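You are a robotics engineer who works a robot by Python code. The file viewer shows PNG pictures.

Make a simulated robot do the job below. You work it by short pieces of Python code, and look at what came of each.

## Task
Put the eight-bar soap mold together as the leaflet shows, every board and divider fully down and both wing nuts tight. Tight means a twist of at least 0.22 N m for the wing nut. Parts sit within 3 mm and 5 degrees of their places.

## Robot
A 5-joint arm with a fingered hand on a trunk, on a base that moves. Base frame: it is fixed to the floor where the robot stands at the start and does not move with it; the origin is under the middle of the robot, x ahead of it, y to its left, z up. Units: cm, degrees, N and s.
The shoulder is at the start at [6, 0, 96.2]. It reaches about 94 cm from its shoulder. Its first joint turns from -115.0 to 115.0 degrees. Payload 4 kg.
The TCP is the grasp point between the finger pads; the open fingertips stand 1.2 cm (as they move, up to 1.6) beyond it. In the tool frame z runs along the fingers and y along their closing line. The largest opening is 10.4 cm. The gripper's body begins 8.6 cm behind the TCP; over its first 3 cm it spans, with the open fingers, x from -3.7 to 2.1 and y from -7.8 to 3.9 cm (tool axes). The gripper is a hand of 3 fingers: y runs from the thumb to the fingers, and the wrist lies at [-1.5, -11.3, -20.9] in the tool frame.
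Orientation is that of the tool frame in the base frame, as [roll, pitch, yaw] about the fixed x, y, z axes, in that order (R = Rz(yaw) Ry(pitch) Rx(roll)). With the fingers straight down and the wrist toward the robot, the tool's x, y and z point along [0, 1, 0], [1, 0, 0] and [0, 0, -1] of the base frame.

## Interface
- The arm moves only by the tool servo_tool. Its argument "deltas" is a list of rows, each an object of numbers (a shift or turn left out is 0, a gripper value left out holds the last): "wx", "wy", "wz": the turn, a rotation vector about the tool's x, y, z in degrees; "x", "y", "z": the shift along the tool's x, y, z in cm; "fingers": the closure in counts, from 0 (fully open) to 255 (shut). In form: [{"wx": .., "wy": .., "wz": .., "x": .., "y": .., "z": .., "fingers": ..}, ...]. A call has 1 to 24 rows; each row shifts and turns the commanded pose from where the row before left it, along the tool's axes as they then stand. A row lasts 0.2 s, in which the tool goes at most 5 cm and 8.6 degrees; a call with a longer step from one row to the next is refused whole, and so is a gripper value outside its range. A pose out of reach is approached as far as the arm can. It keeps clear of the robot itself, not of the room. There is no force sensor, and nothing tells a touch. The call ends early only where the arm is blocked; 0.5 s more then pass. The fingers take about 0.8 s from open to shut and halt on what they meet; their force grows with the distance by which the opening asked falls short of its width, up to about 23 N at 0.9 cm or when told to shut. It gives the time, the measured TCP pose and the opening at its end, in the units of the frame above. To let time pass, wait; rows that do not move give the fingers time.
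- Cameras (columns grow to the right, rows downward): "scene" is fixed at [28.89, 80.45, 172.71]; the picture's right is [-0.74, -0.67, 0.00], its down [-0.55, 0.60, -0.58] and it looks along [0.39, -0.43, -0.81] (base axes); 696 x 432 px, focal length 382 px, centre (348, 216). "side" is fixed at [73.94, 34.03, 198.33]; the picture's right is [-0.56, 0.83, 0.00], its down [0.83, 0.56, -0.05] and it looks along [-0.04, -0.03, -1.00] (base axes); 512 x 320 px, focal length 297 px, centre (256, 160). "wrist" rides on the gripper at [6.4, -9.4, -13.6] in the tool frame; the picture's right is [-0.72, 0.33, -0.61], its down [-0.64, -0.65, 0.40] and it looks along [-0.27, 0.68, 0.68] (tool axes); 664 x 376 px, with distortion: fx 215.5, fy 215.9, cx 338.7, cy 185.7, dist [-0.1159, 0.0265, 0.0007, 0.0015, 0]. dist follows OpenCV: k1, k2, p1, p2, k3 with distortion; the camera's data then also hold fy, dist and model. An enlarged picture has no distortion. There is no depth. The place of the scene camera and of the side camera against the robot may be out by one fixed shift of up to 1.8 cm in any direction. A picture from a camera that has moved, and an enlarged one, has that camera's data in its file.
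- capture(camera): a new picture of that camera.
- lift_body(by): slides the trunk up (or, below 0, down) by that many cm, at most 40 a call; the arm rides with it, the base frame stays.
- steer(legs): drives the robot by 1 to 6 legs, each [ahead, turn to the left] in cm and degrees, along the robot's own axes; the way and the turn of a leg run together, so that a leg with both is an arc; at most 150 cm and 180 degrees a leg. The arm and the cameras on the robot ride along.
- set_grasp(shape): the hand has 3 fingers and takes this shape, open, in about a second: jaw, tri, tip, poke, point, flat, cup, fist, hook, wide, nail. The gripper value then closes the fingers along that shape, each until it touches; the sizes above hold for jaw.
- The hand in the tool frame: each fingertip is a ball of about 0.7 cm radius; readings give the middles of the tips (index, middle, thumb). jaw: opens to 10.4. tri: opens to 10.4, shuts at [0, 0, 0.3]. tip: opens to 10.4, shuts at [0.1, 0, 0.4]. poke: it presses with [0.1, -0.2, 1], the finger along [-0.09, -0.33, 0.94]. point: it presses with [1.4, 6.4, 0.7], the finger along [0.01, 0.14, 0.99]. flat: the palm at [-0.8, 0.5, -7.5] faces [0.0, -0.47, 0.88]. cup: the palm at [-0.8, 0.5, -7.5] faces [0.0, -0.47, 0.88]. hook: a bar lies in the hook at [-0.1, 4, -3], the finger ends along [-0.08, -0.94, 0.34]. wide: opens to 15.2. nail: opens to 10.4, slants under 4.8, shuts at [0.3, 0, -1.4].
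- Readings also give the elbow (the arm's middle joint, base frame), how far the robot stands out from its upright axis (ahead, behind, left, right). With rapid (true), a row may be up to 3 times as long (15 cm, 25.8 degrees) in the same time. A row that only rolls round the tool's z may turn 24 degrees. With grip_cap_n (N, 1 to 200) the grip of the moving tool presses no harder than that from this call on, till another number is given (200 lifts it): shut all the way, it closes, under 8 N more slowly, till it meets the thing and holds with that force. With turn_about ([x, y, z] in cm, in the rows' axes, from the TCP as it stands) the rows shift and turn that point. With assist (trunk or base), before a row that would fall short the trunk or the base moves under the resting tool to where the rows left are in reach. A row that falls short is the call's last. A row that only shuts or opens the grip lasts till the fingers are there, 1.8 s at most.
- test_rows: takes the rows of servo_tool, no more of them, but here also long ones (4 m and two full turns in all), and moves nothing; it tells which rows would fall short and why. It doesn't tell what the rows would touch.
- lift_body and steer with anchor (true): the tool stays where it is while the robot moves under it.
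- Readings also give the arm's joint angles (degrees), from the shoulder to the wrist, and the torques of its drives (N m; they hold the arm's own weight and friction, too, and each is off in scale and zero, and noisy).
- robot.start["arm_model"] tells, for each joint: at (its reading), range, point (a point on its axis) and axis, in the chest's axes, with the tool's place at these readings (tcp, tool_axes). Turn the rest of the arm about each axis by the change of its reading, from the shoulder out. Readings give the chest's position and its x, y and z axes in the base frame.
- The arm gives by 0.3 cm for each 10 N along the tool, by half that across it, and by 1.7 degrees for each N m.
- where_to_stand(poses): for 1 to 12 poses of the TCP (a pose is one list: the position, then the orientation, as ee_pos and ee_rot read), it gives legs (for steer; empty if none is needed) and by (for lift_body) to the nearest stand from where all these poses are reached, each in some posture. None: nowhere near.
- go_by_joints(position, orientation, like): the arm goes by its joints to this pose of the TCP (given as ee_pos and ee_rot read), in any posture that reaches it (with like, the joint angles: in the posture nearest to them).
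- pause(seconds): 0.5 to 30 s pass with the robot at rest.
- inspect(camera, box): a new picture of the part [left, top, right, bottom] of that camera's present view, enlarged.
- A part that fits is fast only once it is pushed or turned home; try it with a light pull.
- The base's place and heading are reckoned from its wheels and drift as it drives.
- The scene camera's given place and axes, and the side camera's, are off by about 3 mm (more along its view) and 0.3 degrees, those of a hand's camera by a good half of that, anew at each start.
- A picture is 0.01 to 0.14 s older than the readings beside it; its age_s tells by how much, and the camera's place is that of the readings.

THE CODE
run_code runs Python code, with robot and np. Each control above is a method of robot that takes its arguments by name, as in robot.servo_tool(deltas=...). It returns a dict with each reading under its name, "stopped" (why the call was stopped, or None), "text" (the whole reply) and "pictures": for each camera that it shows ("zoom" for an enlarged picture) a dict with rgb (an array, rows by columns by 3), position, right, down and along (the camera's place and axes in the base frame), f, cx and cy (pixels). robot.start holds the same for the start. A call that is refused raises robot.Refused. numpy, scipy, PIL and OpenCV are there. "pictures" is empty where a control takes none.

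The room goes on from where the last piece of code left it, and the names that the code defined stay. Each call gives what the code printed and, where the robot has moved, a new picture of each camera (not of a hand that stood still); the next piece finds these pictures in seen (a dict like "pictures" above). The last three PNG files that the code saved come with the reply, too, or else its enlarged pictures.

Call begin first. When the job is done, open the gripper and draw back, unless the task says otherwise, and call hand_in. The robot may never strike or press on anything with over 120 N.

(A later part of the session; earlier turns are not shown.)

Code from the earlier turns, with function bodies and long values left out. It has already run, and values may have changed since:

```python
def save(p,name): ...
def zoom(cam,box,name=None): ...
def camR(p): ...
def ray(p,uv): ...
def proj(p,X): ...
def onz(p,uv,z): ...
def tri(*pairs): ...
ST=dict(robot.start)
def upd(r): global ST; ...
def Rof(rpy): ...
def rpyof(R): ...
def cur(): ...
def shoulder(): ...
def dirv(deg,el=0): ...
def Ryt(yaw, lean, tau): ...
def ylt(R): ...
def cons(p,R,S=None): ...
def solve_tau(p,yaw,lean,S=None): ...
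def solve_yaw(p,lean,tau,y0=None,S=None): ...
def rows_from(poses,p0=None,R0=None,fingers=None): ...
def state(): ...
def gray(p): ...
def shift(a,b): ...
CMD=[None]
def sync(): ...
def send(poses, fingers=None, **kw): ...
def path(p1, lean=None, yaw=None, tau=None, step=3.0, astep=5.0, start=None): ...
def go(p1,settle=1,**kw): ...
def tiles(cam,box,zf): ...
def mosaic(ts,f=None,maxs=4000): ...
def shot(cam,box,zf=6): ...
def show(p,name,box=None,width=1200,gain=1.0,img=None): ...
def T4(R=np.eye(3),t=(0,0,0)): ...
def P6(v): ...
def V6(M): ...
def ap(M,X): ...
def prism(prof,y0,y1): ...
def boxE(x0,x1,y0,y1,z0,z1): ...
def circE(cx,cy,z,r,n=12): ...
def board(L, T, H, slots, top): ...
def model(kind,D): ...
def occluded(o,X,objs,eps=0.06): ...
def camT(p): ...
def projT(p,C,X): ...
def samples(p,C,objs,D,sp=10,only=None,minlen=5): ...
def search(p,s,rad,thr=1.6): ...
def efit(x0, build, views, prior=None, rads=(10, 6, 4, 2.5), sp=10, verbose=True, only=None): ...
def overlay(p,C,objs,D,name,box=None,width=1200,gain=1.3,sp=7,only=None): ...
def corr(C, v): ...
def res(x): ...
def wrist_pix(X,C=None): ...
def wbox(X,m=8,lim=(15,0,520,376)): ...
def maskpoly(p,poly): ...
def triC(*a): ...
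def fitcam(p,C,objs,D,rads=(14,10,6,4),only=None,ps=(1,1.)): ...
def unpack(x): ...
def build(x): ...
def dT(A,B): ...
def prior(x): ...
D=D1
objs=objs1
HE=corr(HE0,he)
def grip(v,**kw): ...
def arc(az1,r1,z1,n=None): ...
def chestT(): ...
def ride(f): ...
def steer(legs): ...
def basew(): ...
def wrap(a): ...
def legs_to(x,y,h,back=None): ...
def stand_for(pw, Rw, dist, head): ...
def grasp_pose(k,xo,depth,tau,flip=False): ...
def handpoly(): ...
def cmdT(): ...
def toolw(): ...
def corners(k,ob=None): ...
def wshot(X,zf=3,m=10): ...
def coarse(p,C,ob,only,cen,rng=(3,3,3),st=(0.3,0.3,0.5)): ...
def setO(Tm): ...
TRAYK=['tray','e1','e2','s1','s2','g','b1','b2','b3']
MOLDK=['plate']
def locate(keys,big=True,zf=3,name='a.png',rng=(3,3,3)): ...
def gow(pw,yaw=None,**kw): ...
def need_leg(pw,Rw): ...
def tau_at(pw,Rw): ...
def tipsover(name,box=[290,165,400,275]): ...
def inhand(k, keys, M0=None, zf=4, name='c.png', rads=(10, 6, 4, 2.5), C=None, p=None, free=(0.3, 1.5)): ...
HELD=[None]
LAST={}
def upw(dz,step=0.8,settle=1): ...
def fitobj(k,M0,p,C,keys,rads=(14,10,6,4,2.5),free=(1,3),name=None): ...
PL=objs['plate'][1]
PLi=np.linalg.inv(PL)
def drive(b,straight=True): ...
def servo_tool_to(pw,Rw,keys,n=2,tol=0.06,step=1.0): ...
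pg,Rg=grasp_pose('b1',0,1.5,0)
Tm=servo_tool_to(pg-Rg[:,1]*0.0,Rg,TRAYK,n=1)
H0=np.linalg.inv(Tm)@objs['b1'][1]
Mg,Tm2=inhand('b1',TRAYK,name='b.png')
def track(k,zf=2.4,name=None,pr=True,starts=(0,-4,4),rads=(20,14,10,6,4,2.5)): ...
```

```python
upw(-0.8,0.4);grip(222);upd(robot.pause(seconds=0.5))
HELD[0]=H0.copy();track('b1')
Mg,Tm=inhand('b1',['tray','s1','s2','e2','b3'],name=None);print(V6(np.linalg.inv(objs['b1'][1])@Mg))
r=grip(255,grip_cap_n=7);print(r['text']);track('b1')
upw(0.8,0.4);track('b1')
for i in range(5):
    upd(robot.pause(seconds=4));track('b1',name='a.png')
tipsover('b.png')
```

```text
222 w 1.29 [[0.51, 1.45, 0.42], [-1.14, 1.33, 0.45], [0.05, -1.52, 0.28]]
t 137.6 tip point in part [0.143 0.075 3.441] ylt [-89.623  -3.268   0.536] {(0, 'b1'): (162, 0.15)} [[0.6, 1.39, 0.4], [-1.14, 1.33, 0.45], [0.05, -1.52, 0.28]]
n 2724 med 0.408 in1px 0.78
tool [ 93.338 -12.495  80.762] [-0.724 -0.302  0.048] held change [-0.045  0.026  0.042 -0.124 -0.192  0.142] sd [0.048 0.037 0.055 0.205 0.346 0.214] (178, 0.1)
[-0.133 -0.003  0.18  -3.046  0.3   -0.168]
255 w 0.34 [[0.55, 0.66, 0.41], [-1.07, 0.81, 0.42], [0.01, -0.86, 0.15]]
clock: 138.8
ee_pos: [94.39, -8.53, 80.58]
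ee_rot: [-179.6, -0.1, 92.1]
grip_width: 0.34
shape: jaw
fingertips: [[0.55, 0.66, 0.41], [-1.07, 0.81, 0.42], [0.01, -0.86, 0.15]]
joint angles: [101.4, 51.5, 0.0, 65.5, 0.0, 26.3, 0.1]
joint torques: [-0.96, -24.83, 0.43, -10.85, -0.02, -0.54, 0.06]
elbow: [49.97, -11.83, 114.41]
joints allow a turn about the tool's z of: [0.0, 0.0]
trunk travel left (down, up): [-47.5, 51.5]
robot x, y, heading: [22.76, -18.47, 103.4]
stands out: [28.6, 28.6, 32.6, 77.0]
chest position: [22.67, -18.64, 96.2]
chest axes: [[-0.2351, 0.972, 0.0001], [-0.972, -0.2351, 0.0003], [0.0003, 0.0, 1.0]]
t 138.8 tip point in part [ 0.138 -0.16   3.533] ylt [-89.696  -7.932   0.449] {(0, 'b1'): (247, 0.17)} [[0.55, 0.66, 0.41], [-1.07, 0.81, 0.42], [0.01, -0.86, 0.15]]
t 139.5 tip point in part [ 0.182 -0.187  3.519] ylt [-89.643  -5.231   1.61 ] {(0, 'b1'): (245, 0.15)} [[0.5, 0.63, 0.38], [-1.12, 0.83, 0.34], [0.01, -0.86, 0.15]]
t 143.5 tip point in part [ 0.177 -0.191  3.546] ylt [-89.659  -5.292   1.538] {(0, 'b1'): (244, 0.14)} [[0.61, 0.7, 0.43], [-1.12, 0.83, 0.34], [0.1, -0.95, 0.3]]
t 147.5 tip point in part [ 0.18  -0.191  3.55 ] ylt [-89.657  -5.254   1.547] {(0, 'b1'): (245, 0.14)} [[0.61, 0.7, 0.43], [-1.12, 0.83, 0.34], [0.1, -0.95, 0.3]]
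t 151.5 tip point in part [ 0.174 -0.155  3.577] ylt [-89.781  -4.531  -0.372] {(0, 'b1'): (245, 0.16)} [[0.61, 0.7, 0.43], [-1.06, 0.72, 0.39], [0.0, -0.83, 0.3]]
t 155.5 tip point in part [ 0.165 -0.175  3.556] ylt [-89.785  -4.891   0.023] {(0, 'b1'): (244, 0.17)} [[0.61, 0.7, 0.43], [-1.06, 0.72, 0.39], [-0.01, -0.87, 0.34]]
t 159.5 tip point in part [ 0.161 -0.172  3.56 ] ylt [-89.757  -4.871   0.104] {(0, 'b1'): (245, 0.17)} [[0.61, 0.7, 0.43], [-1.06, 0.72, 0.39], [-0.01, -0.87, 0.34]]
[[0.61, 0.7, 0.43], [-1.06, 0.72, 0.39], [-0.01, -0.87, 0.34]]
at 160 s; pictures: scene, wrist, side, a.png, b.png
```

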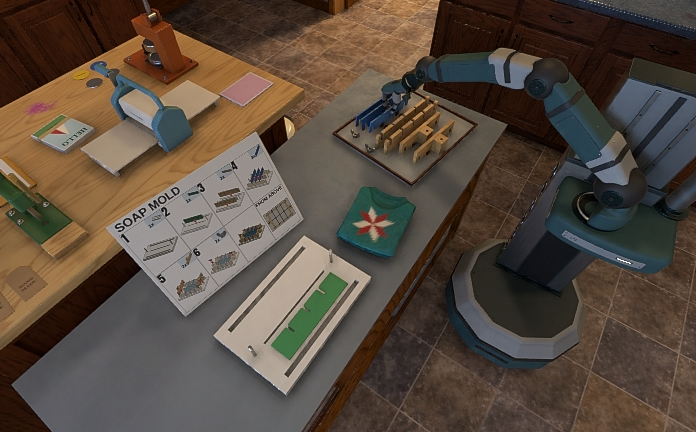

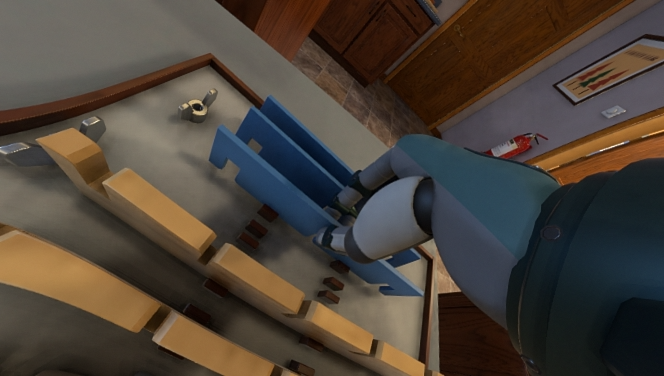

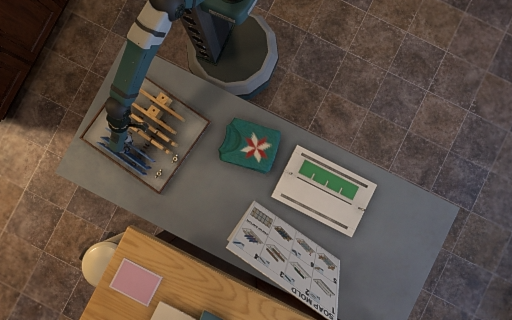

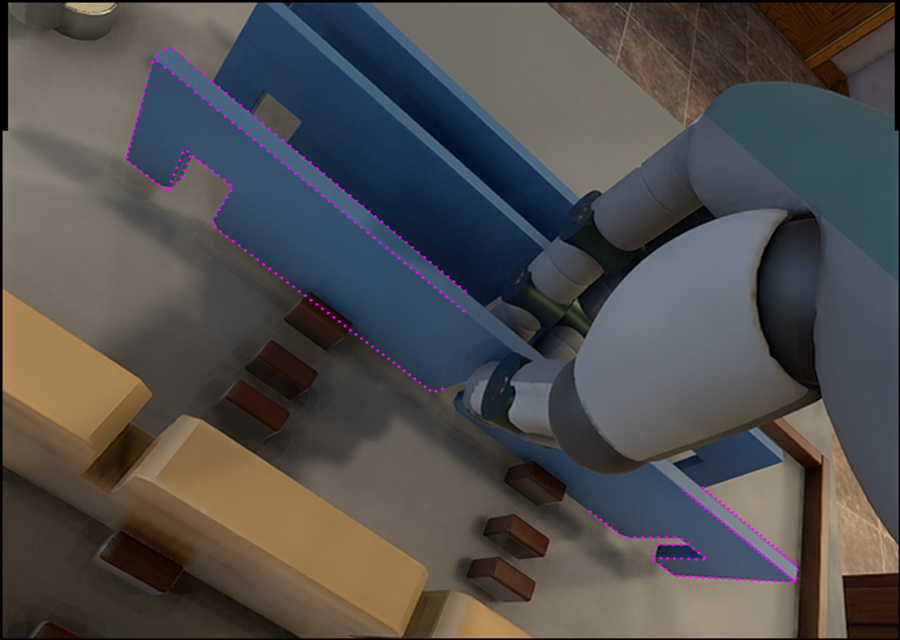

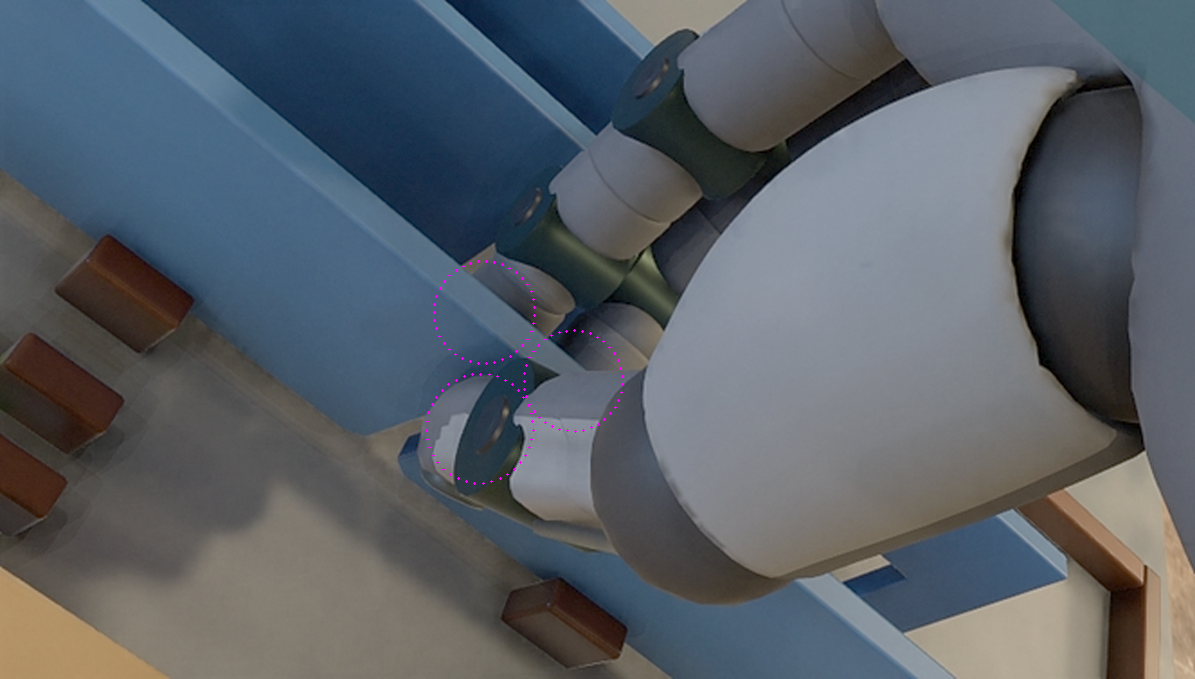

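```python
def shake(a=1.5,n=5):
    p,R=CMD[0];y,l,t=ylt(R);P=[]
    for i in range(n):
        for s in (1,0,-1,0):
            q=p+R[:,0]*a*s;P.append((q,Ryt(y,l,solve_tau(q,y,l))))
    send(P+[P[-1]]*2)
for i in range(2): shake();track('b1')
grip(255,grip_cap_n=200);track('b1')
for i in range(3): shake();track('b1',name='a.png')
```

```text
t 164.0 tip point in part [ 0.175 -0.181  3.551] ylt [-89.833  -6.17    1.336] {(0, 'b1'): (244, 0.16)} [[0.61, 0.7, 0.43], [-1.06, 0.72, 0.39], [-0.01, -0.87, 0.34]]
t 168.5 tip point in part [ 0.17  -0.179  3.555] ylt [-89.8    -7.557   1.056] {(0, 'b1'): (244, 0.16)} [[0.61, 0.7, 0.43], [-1.06, 0.72, 0.39], [-0.01, -0.87, 0.34]]
255 w 0.18 [[0.27, 0.59, 0.43], [-1.13, 0.68, 0.4], [-0.14, -0.8, 0.25]]
t 169.2 tip point in part [ 0.303 -0.151  3.539] ylt [-89.763  -6.371   0.868] {(0, 'b1'): (241, 0.17)} [[0.27, 0.59, 0.43], [-1.13, 0.68, 0.4], [-0.14, -0.8, 0.25]]
t 173.7 tip point in part [ 0.25  -0.158  3.545] ylt [-89.879  -4.697   2.442] {(0, 'b1'): (245, 0.14)} [[0.43, 0.56, 0.45], [-1.13, 0.68, 0.4], [-0.07, -0.7, 0.23]]
t 178.2 tip point in part [ 0.245 -0.157  3.557] ylt [-89.785  -5.44    2.615] {(0, 'b1'): (251, 0.17)} [[0.43, 0.56, 0.45], [-1.13, 0.68, 0.4], [-0.07, -0.7, 0.23]]
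t 182.7 tip point in part [ 0.146 -0.196  3.573] ylt [-90.014  -3.922  -1.017] {(0, 'b1'): (246, 0.16)} [[0.62, 0.57, 0.36], [-1.08, 0.65, 0.28], [-0.1, -0.79, 0.25]]
at 183 s; pictures: scene, wrist, side, a.png
```

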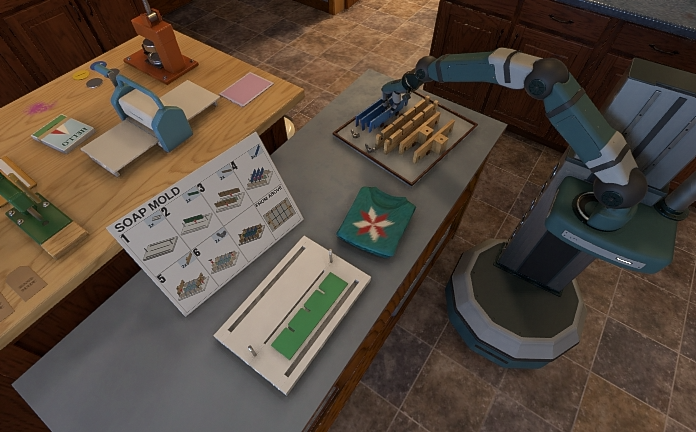

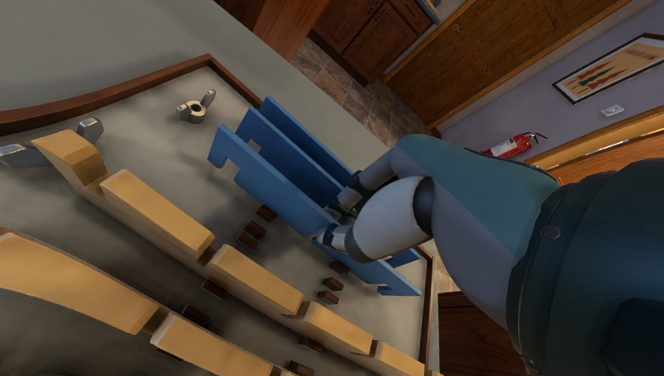

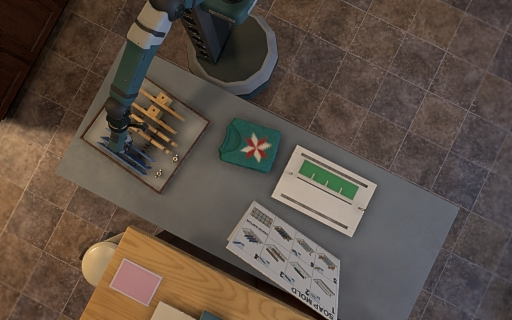

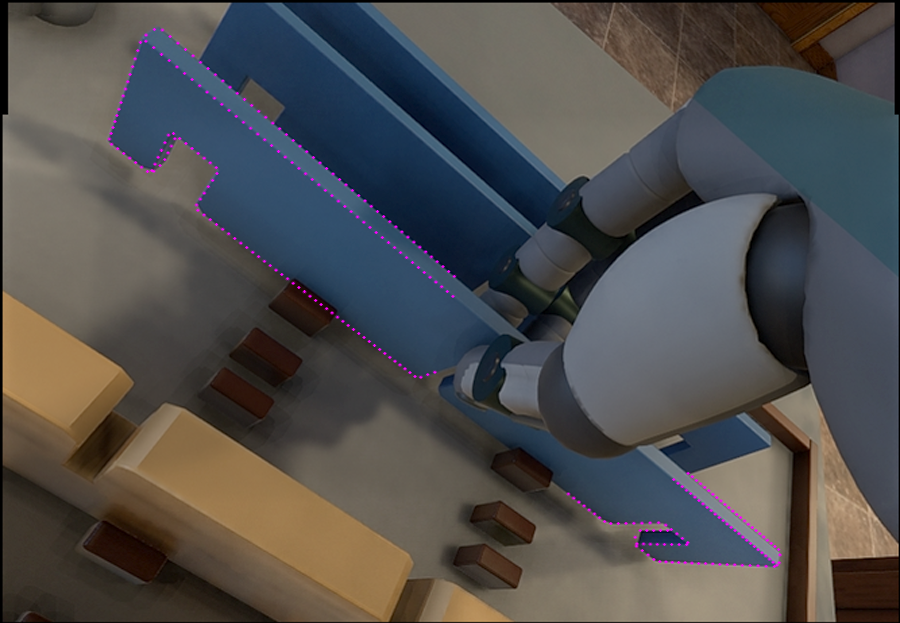

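```python
grip(255,grip_cap_n=7);upw(-0.8,0.4);grip(228);upw(2,0.6);upw(6,2)
gow([76,-18,97],tau=0,lean=0.3,settle=2)
def refit(keys,fixed,p,C,name='a.png',leans=(0,-4,4)):
    for k in keys:
        best=None;ob={q:objs[q] for q in keys+fixed};kind,M0=objs[k]
        for l in leans:
            bd=lambda x:([C],dict(ob,**{k:(kind,M0@P6(x))}),D)
            x,inf=efit(np.array([0,0,0,l,0,0.]),bd,[p],lambda x:x/np.array([.3,.1,.01,4,.05,.5]),rads=(8,5,3,2.5),sp=6,only=[k],verbose=False)
            n,m=inf['per'].get((0,k),(0,9))
            if best is None or n/(1+m)>best[0]:best=(n/(1+m),x,n,m)
        objs[k]=(kind,M0@P6(best[1]));print(k,best[1:],V6(objs[k][1]))
    overlay(p,C,{q:objs[q] for q in keys+fixed},D,name,width=1000)
p,C=locate(['tray','e1','e2','s1','s2'],big=False,zf=4,name=None)
refit(['b1','b2','b3'],['tray','e1','e2','s1','s2'],p,C)
zoom('scene',[335,80,435,142],'b.png')
```

```text
255 w 0.07 [[0.42, 0.53, 0.46], [-1.07, 0.65, 0.4], [-0.06, -0.91, 0.32]]
228 w 1.01 [[0.55, 1.2, 0.4], [-1.2, 1.19, 0.36], [-0.06, -1.35, 0.27]]
n 1785 med 0.173 in1px 0.91
tool [ 76.204 -18.036  97.221] [-6.184 -0.115 -0.233] was [ 76. -18.  97.] [-6.074  0.3    0.   ] base [ 21.129 -19.35  100.988]
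b1 (array([-0.105, -0.12 ,  0.001, -8.228,  0.001, -0.014]), 258, 0.08) [ 93.685 -12.671  76.843  -8.274  -0.014  89.208]
b2 (array([ 0.001, -0.036,  0.001,  6.899,  0.   , -0.026]), 196, 0.15) [ 96.694 -12.608  76.843   6.854  -0.025  89.208]
b3 (array([-0.003,  0.004,  0.   ,  0.055,  0.   , -0.003]), 145, 0.02) [ 99.735 -12.646  76.84    0.041  -0.026  89.223]
at 189 s; pictures: scene, wrist, side, a.png, b.png
```

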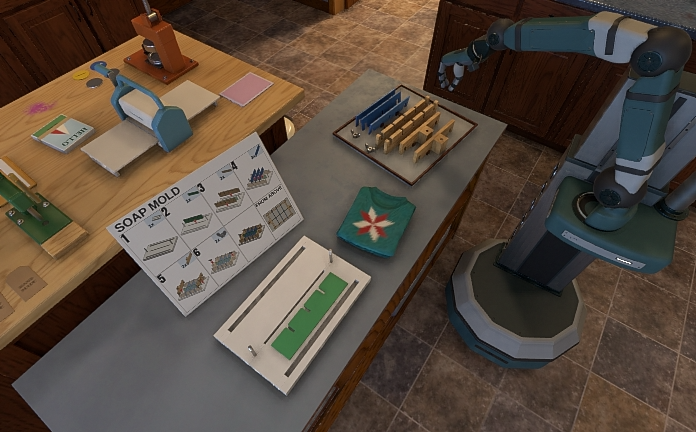

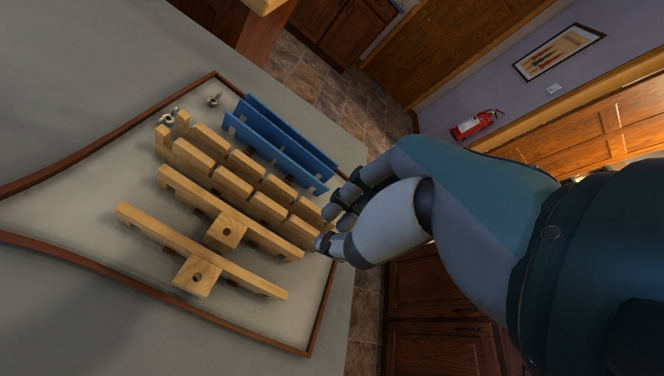

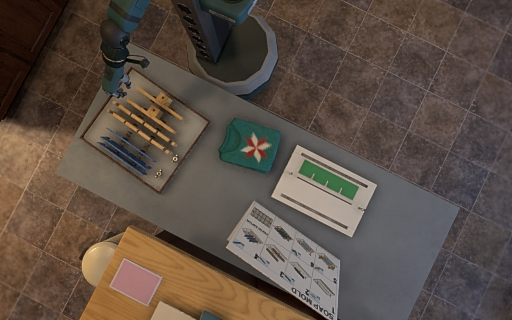

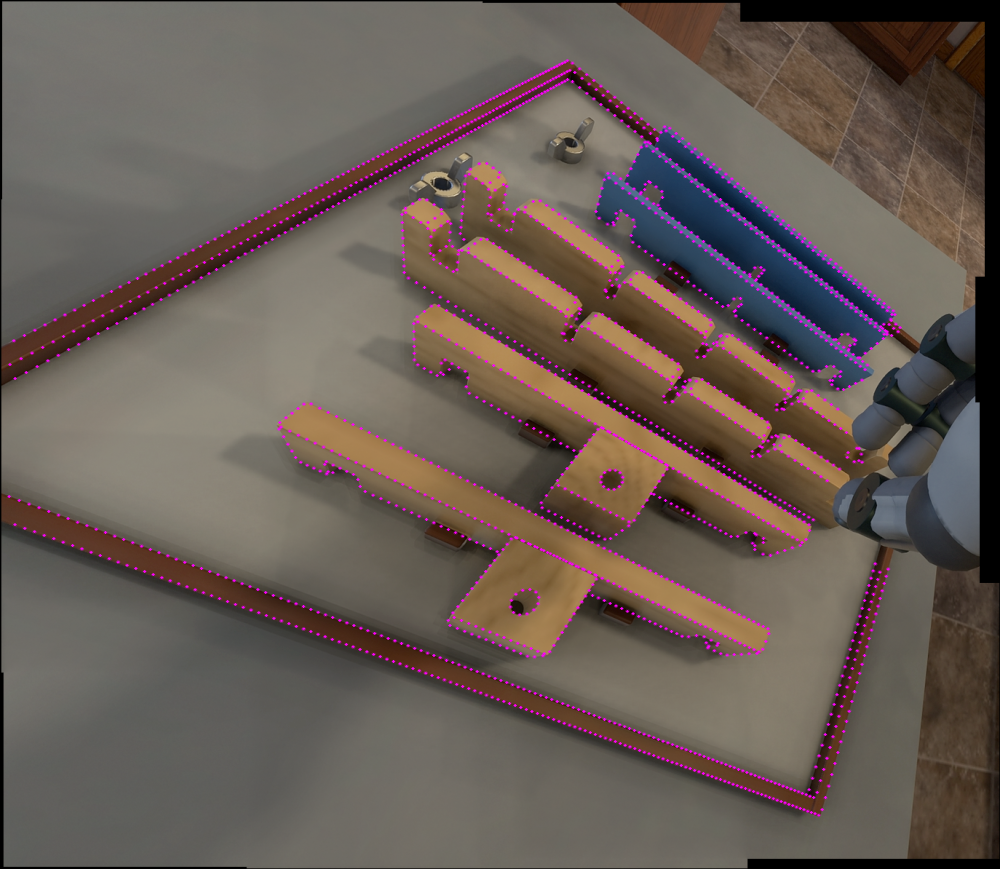

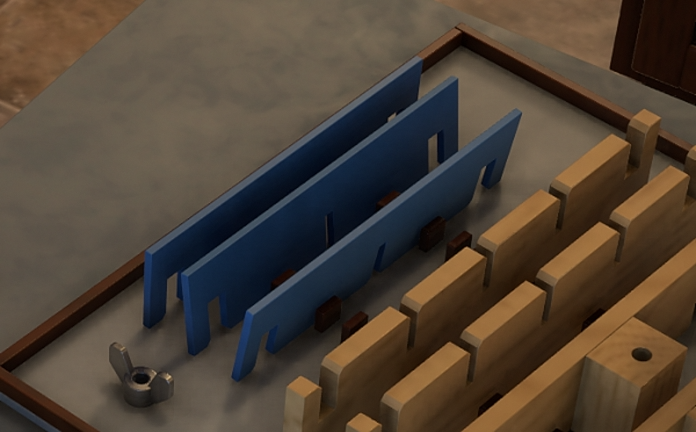

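```python
grip(0,grip_cap_n=200)
gow([74,-13,98],tau=0,lean=0.3)
def PW_(x,y,z): return ap(PL,np.array([[x,y,z]],float))[0]
PY=V6(PL)[5]-90;print(PY)
b=stand_for(PW_(-0.5,0,3),Ryt(PY,0,0),46,99);drive(b)
gow(PW_(-4,6,15),tau=0,settle=2)
p,C=locate(['plate','g'],rng=(4,4,3));print(need_leg(PW_(-0.5,3,3),Ryt(PY,0,0)))
```

```text
0 w 9.83 [[0.63, 5.67, 0.32], [-1.07, 5.95, 0.38], [0.03, -6.02, 0.21]]
7.269752171891071
base [  9.628  44.369 101.455] wanted [ 9.528 45.989 99.   ]
coarse 0.674 (array([-0.4,  1.7,  0. ]), np.float64(0.5))
n 910 med 0.074 in1px 0.98
tool [60.126 55.048 93.34 ] [ 4.427 -0.063 -0.238] was [59.779 56.438 93.682] [5.2 0.3 0. ] base [  9.815  43.637 100.652]
2.3809158870337988
at 197 s; pictures: scene, wrist, side, a.png
```

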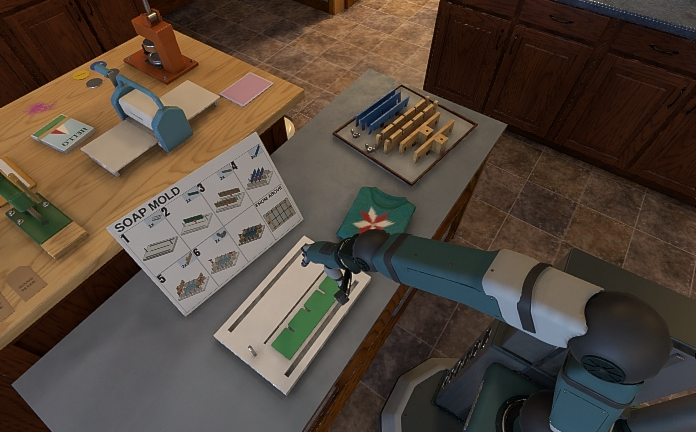

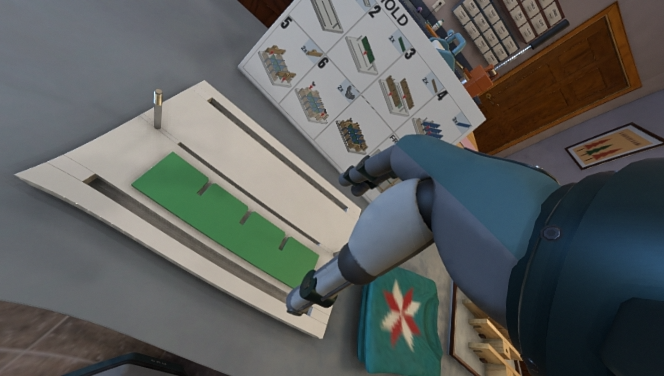

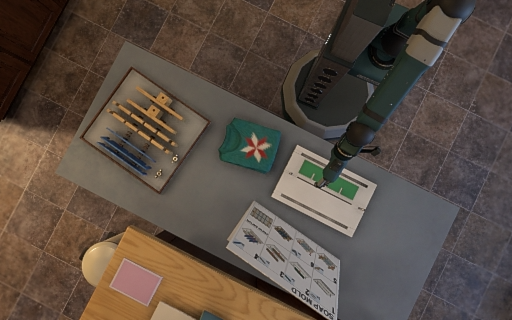

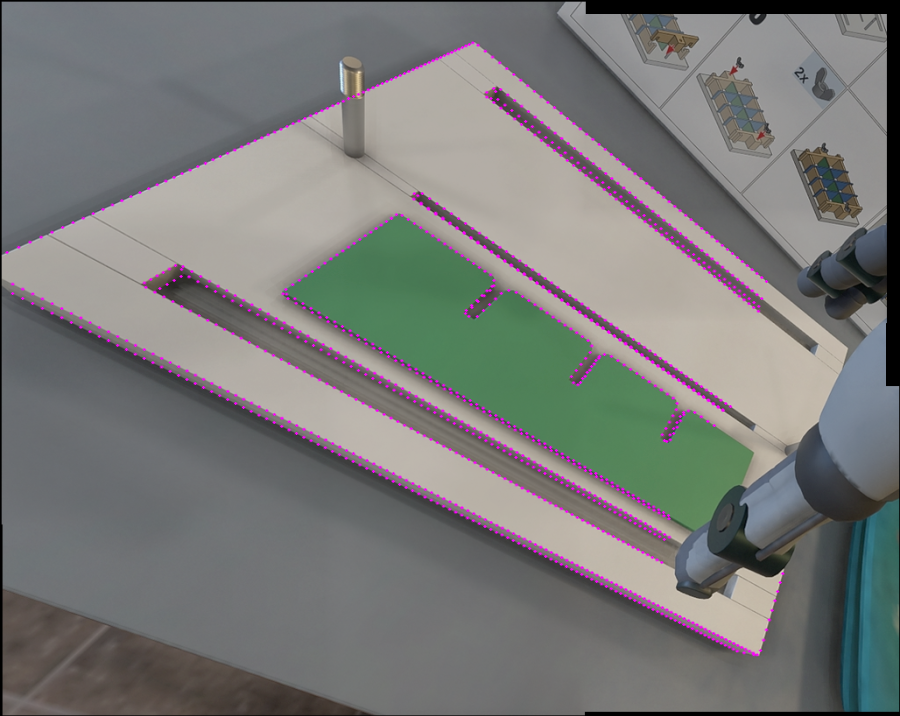

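```python
steer([[2.4,0]])
FT=np.array([-0.22,5.8,0.38]);TH=np.array([0.03,-5.95,0.2])
def gop(pt,X,yaw=0,lean=0,tau=None,loff=0.35,**kw):
    # bring the tool point pt to the plate point X; yaw is against the plate's cross axis
    Xw=PW_(*X);b=basew();S=np.r_[b[:2]+6*dirv(b[2])[:2],0];t=ylt(toolw()[:3,:3])[2]
    for i in range(4):
        pw=Xw-Ryt(PY+yaw,lean,t)@pt;t=solve_tau(pw,PY+yaw,lean,S)
    return gow(pw,yaw=PY+yaw,lean=lean+loff,**kw)
def tipsp(Tm): return ap(PLi@Tm,np.array(ST['fingertips']))
def look(k='g',zf=3,name='a.png',big=False,rads=(14,10,6,4,2.5),M0=None,free=(1,3)):
    keys=[q for q in MOLDK if q!=k];ob={q:objs[q] for q in keys};p=wshot(np.concatenate([corners(q) for q in keys+[k]]),zf);C=toolw()@HE
    ob[k]=(objs[k][0],objs[k][1] if M0 is None else M0)
    if big:C=coarse(p,C,ob,keys,PL[:3,3],(1.5,1.5,1.5))
    C,x=fitcam(p,C,ob,D,rads=(12,8,5,2.5),only=keys);Tm=C@np.linalg.inv(HE);setO(Tm)
    M=fitobj(k,ob[k][1],p,C,keys,rads=rads,name=name,free=free);objs[k]=(objs[k][0],M);LAST.update(p=p,C=C,Tm=Tm)
    print(k,V6(PLi@M),'tool',ylt(Tm[:3,:3])-[PY,0,0],'tips',tipsp(Tm).tolist().__repr__() if 0 else np.round(tipsp(Tm),2).tolist());return M
gop(FT,(-0.46,0.4,6));gop(FT,(-0.46,0.4,1.8),step=1.5,settle=2);look(big=True)
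gop(FT,(-0.46,0.4,0.9),step=0.5,settle=2);look();tipsover('b.png',[300,135,410,245])
```

```text
coarse 0.591 (array([0.3, 0. , 0. ]), np.float64(0.5))
n 701 med 0.095 in1px 0.97
n 211 med 0.252 in1px 1.0
g [-0.449  7.64   0.229 89.57   0.067 -0.288] tool [ 0.028 -0.23   0.035] tips [[0.55, 0.69, 1.88], [-1.15, 0.41, 1.82], [-0.05, 12.38, 2.04]]
n 745 med 0.112 in1px 0.97
n 226 med 0.218 in1px 1.0
g [-0.461  7.645  0.24  89.668  0.003 -0.249] tool [-0.029 -0.186 -0.056] tips [[0.36, 0.47, 1.01], [-1.34, 0.19, 0.96], [-0.24, 12.16, 1.16]]
[[0.63, 5.67, 0.32], [-1.07, 5.95, 0.38], [0.03, -6.02, 0.21]]
at 202 s; pictures: scene, wrist, side, a.png, b.png
```

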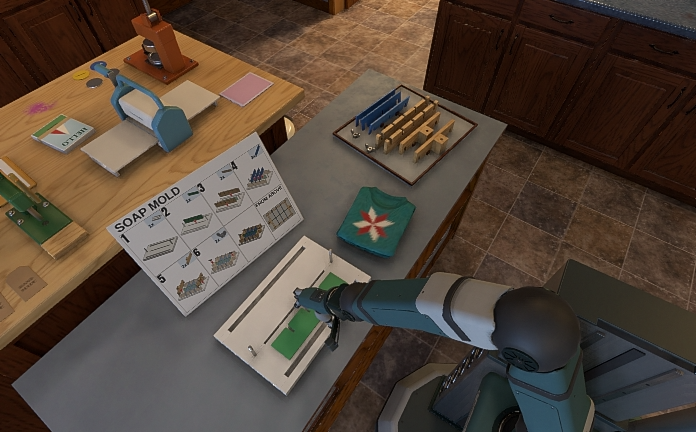

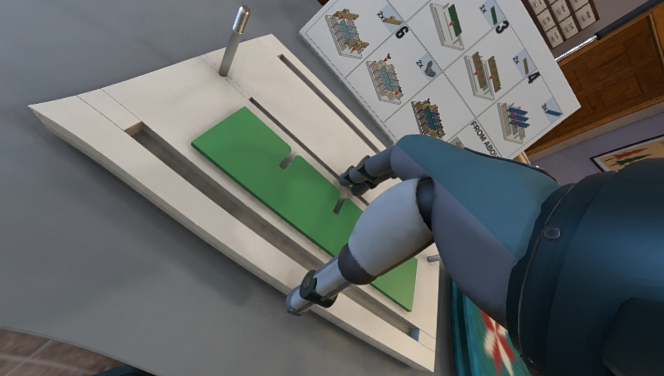

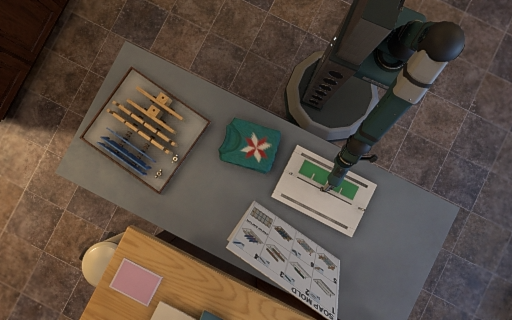

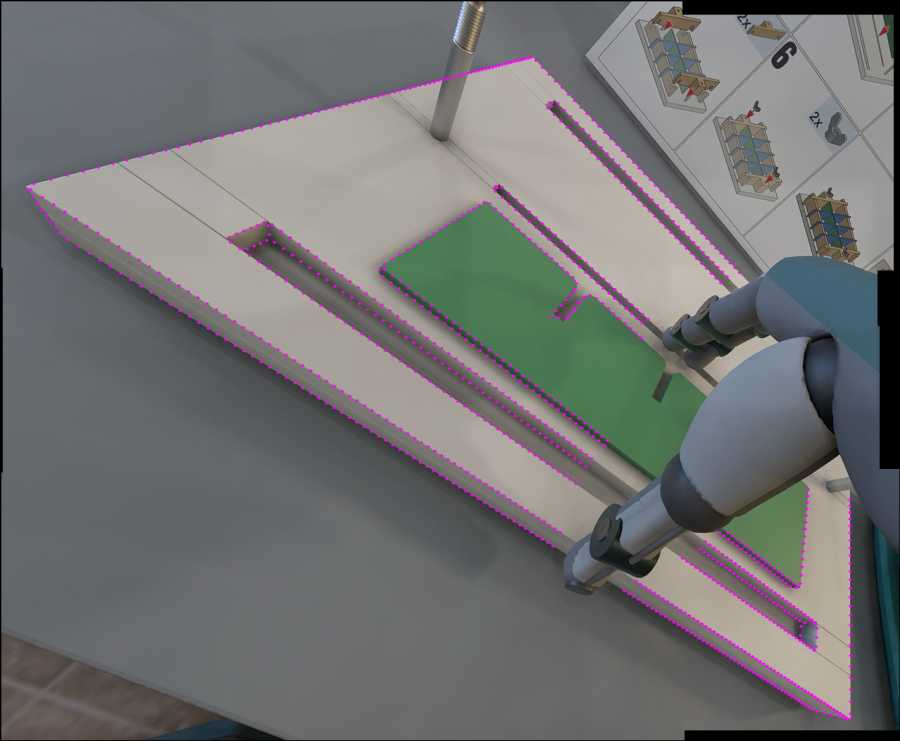

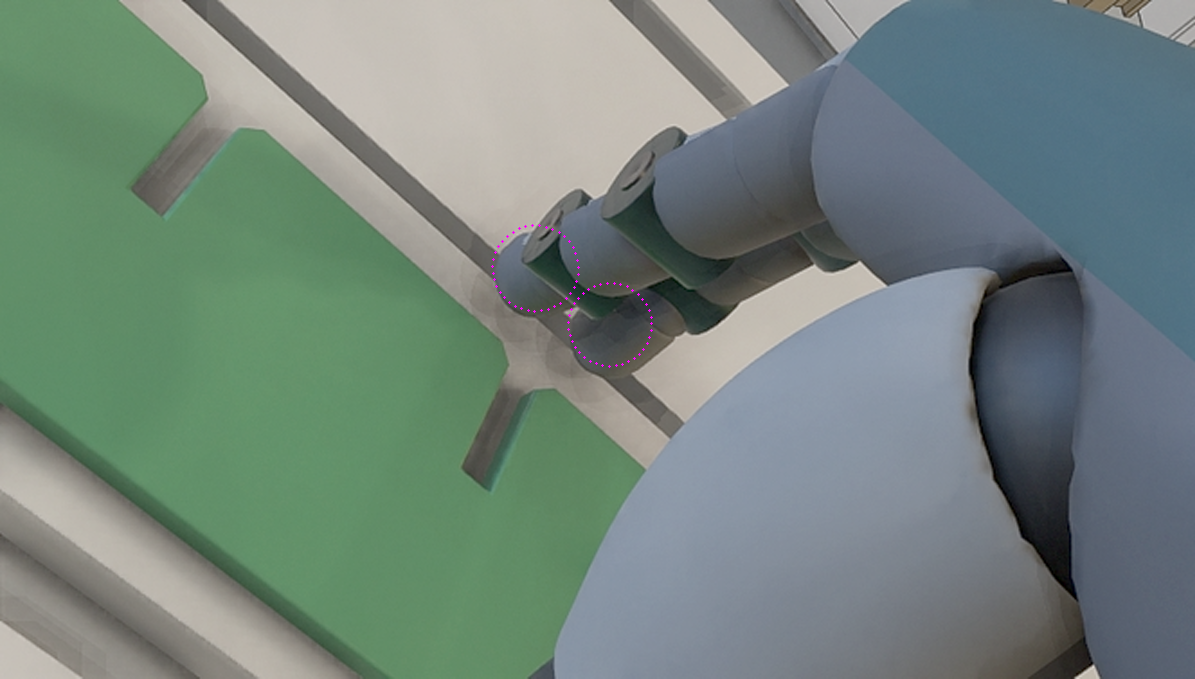

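```python
gop(FT,(-0.46,0.5,0.8),step=0.3,loff=0.5)
gop(FT,(-0.46,1.9,0.8),step=0.2,settle=2,loff=0.5);look(M0=T4(t=PL[:3,1]*0.8)@objs['g'][1],rads=(24,16,10,6,4,2.5));tipsover('b.png',[300,135,410,245])
```

```text
n 652 med 0.09 in1px 0.94
n 214 med 0.165 in1px 0.95
g [-0.588  8.7    0.241 89.745  0.013  1.361] tool [-0.028  0.024 -0.05 ] tips [[0.33, 2.05, 0.73], [-1.32, 1.68, 0.74], [-0.21, 13.65, 0.9]]
[[0.58, 5.58, 0.39], [-1.07, 5.95, 0.38], [0.03, -6.02, 0.21]]
at 204 s; pictures: scene, wrist, side, a.png, b.png
```

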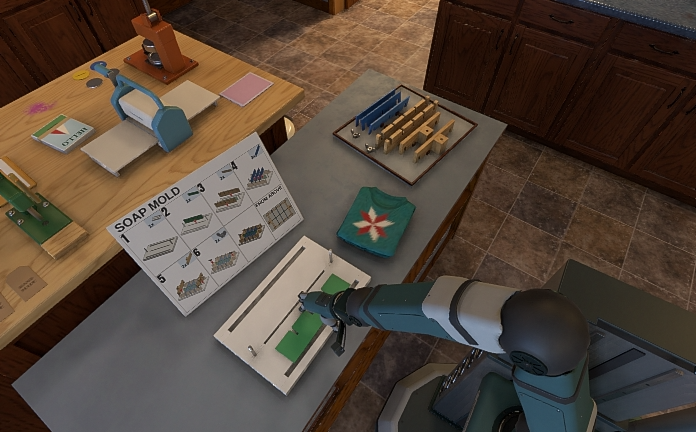

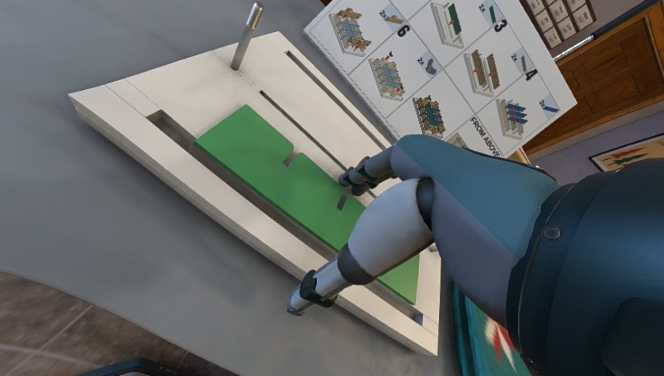

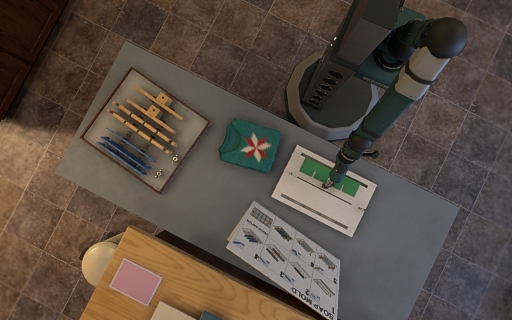

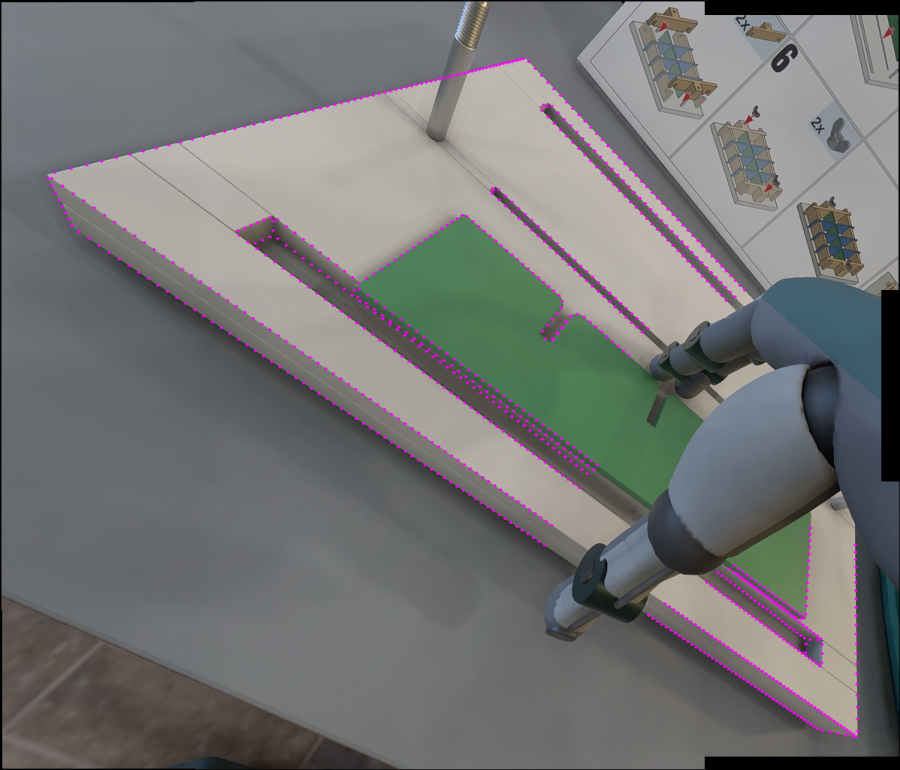

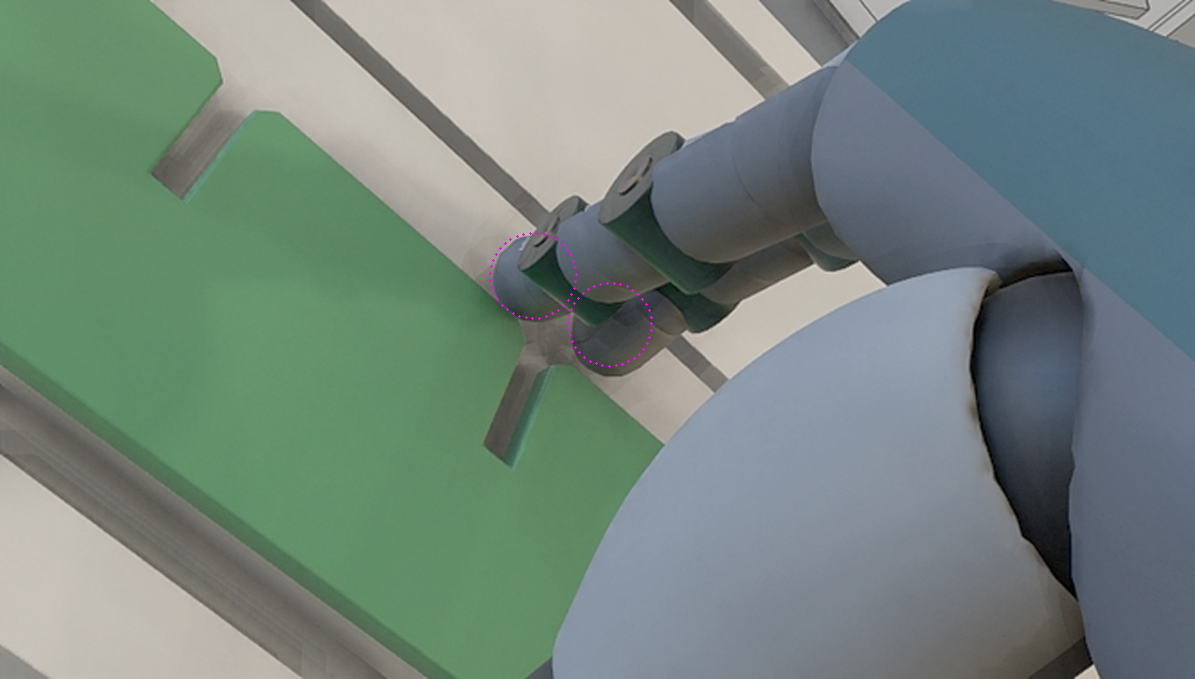

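```python
IX=np.array([0.58,5.58,0.39])
gop(IX,(0.33,1.6,1.0),step=0.4,loff=0.5);gop(IX,(-1.7,1.6,0.85),step=0.7,loff=0.5)
gop(IX,(-1.7,2.55,0.8),step=0.15,settle=2,loff=0.5);look(M0=PL@P6(np.array([-0.55,9.2,0.24,90,0,0.5])),rads=(24,16,10,6,4,2.5))
```

```text
n 611 med 0.079 in1px 0.97
n 226 med 0.158 in1px 0.95
g [-0.481  9.009  0.244 89.736  0.029  0.244] tool [-0.09  -0.01  -1.595] tips [[-1.65, 2.26, 0.94], [-3.31, 2.26, 0.84], [-2.19, 14.23, 0.98]]
at 209 s; pictures: scene, wrist, side, a.png
```

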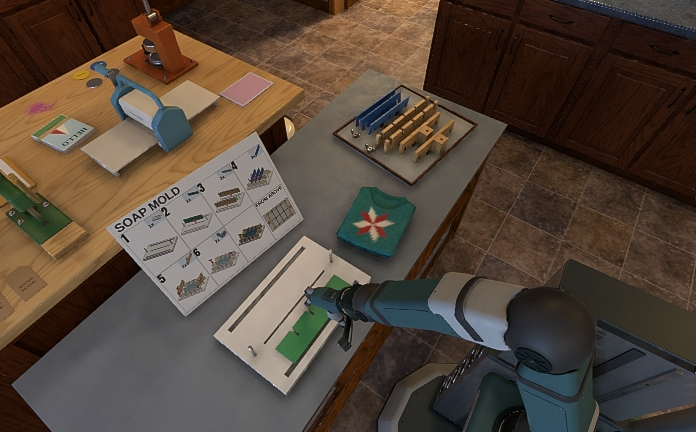

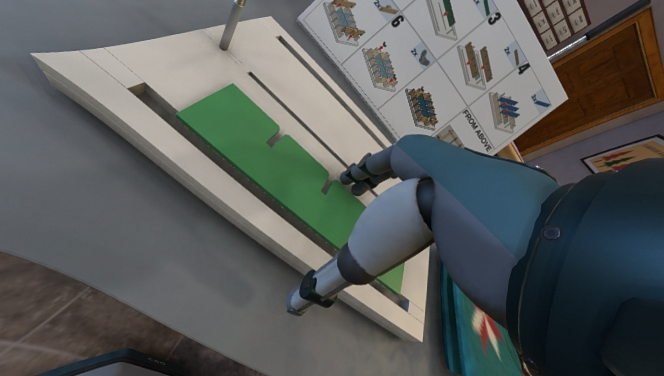

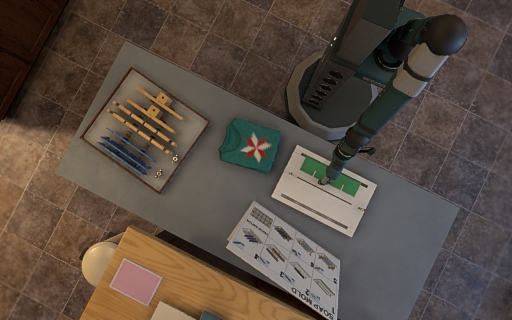

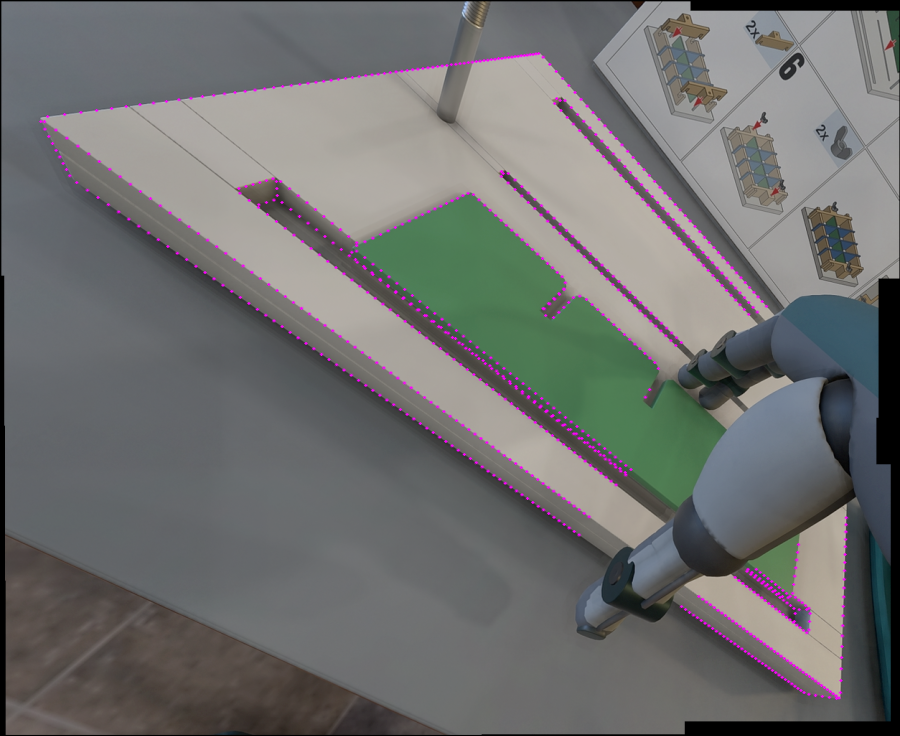

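```python
gop(IX,(-1.7,1.9,1.0),step=0.4,loff=0.5);gop(IX,(0.15,1.9,0.85),step=0.7,loff=0.5)
gop(IX,(0.15,2.65,0.8),step=0.15,settle=2,loff=0.5);M=look(M0=PL@P6(np.array([-0.5,9.3,0.24,90,0,0.2])),rads=(24,16,10,6,4,2.5))
```

```text
n 560 med 0.081 in1px 0.98
n 217 med 0.128 in1px 0.97
g [-0.5    9.055  0.253 89.841 -0.09   0.164] tool [ 0.037 -0.126 -0.314] tips [[0.05, 2.28, 0.94], [-1.61, 2.28, 0.79], [-0.51, 14.25, 0.98]]
at 216 s; pictures: scene, wrist, side, a.png
```

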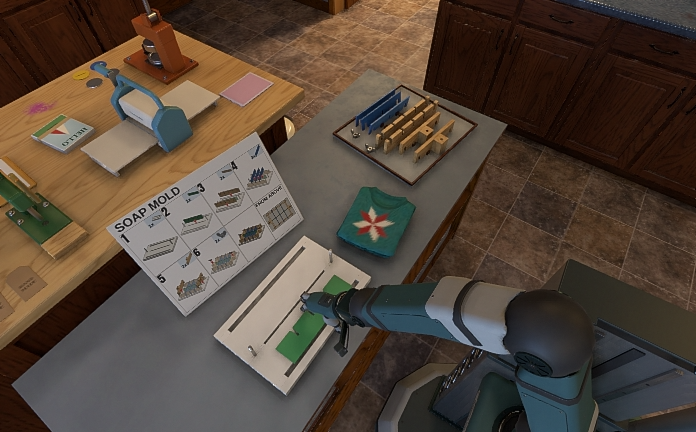

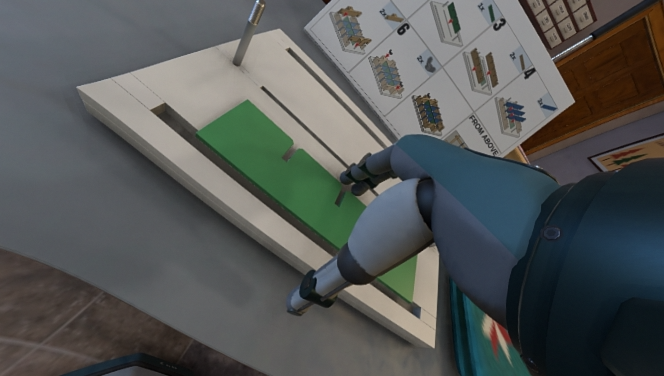

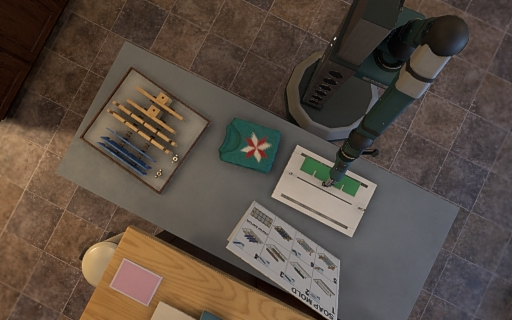

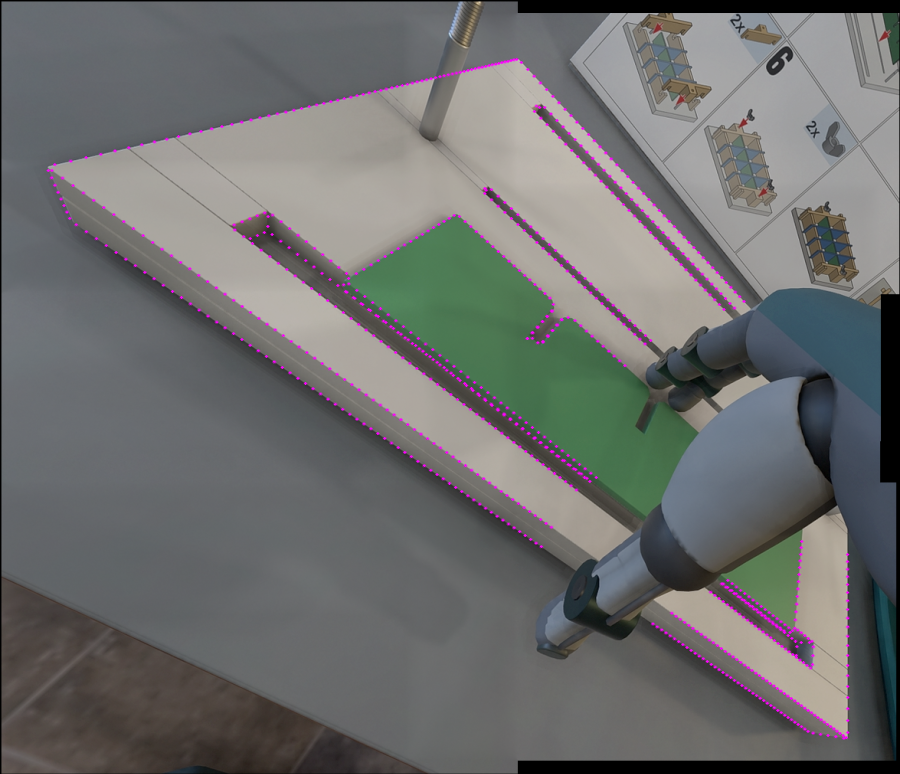

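```python
gop(IX,(0.15,2.0,1.3),step=0.4,loff=0.5,settle=2);M=look(name=None)
gop(IX,(0.15,2.1,1.05),step=0.4,loff=0.5)
gop(IX,(0.15,2.7,1.03),step=0.15,settle=2,loff=0.5);M=look(M0=PL@P6(np.array([-0.5,9.4,0.24,90,0,0.2])),rads=(24,16,10,6,4,2.5))
```

```text
n 571 med 0.073 in1px 0.98
n 222 med 0.107 in1px 0.97
g [-0.493  9.05   0.25  89.777 -0.037  0.127] tool [ 0.081 -0.146 -0.233] tips [[0.21, 1.63, 1.45], [-1.45, 1.62, 1.31], [-0.37, 13.59, 1.5]]
n 555 med 0.084 in1px 0.97
n 146 med 0.186 in1px 0.7
g [-0.512 10.038  0.348 81.671 -1.515  0.819] tool [ 0.024 -0.132 -0.322] tips [[0.07, 2.3, 1.25], [-1.59, 2.3, 1.11], [-0.49, 14.27, 1.3]]
at 225 s; pictures: scene, wrist, side, a.png
```

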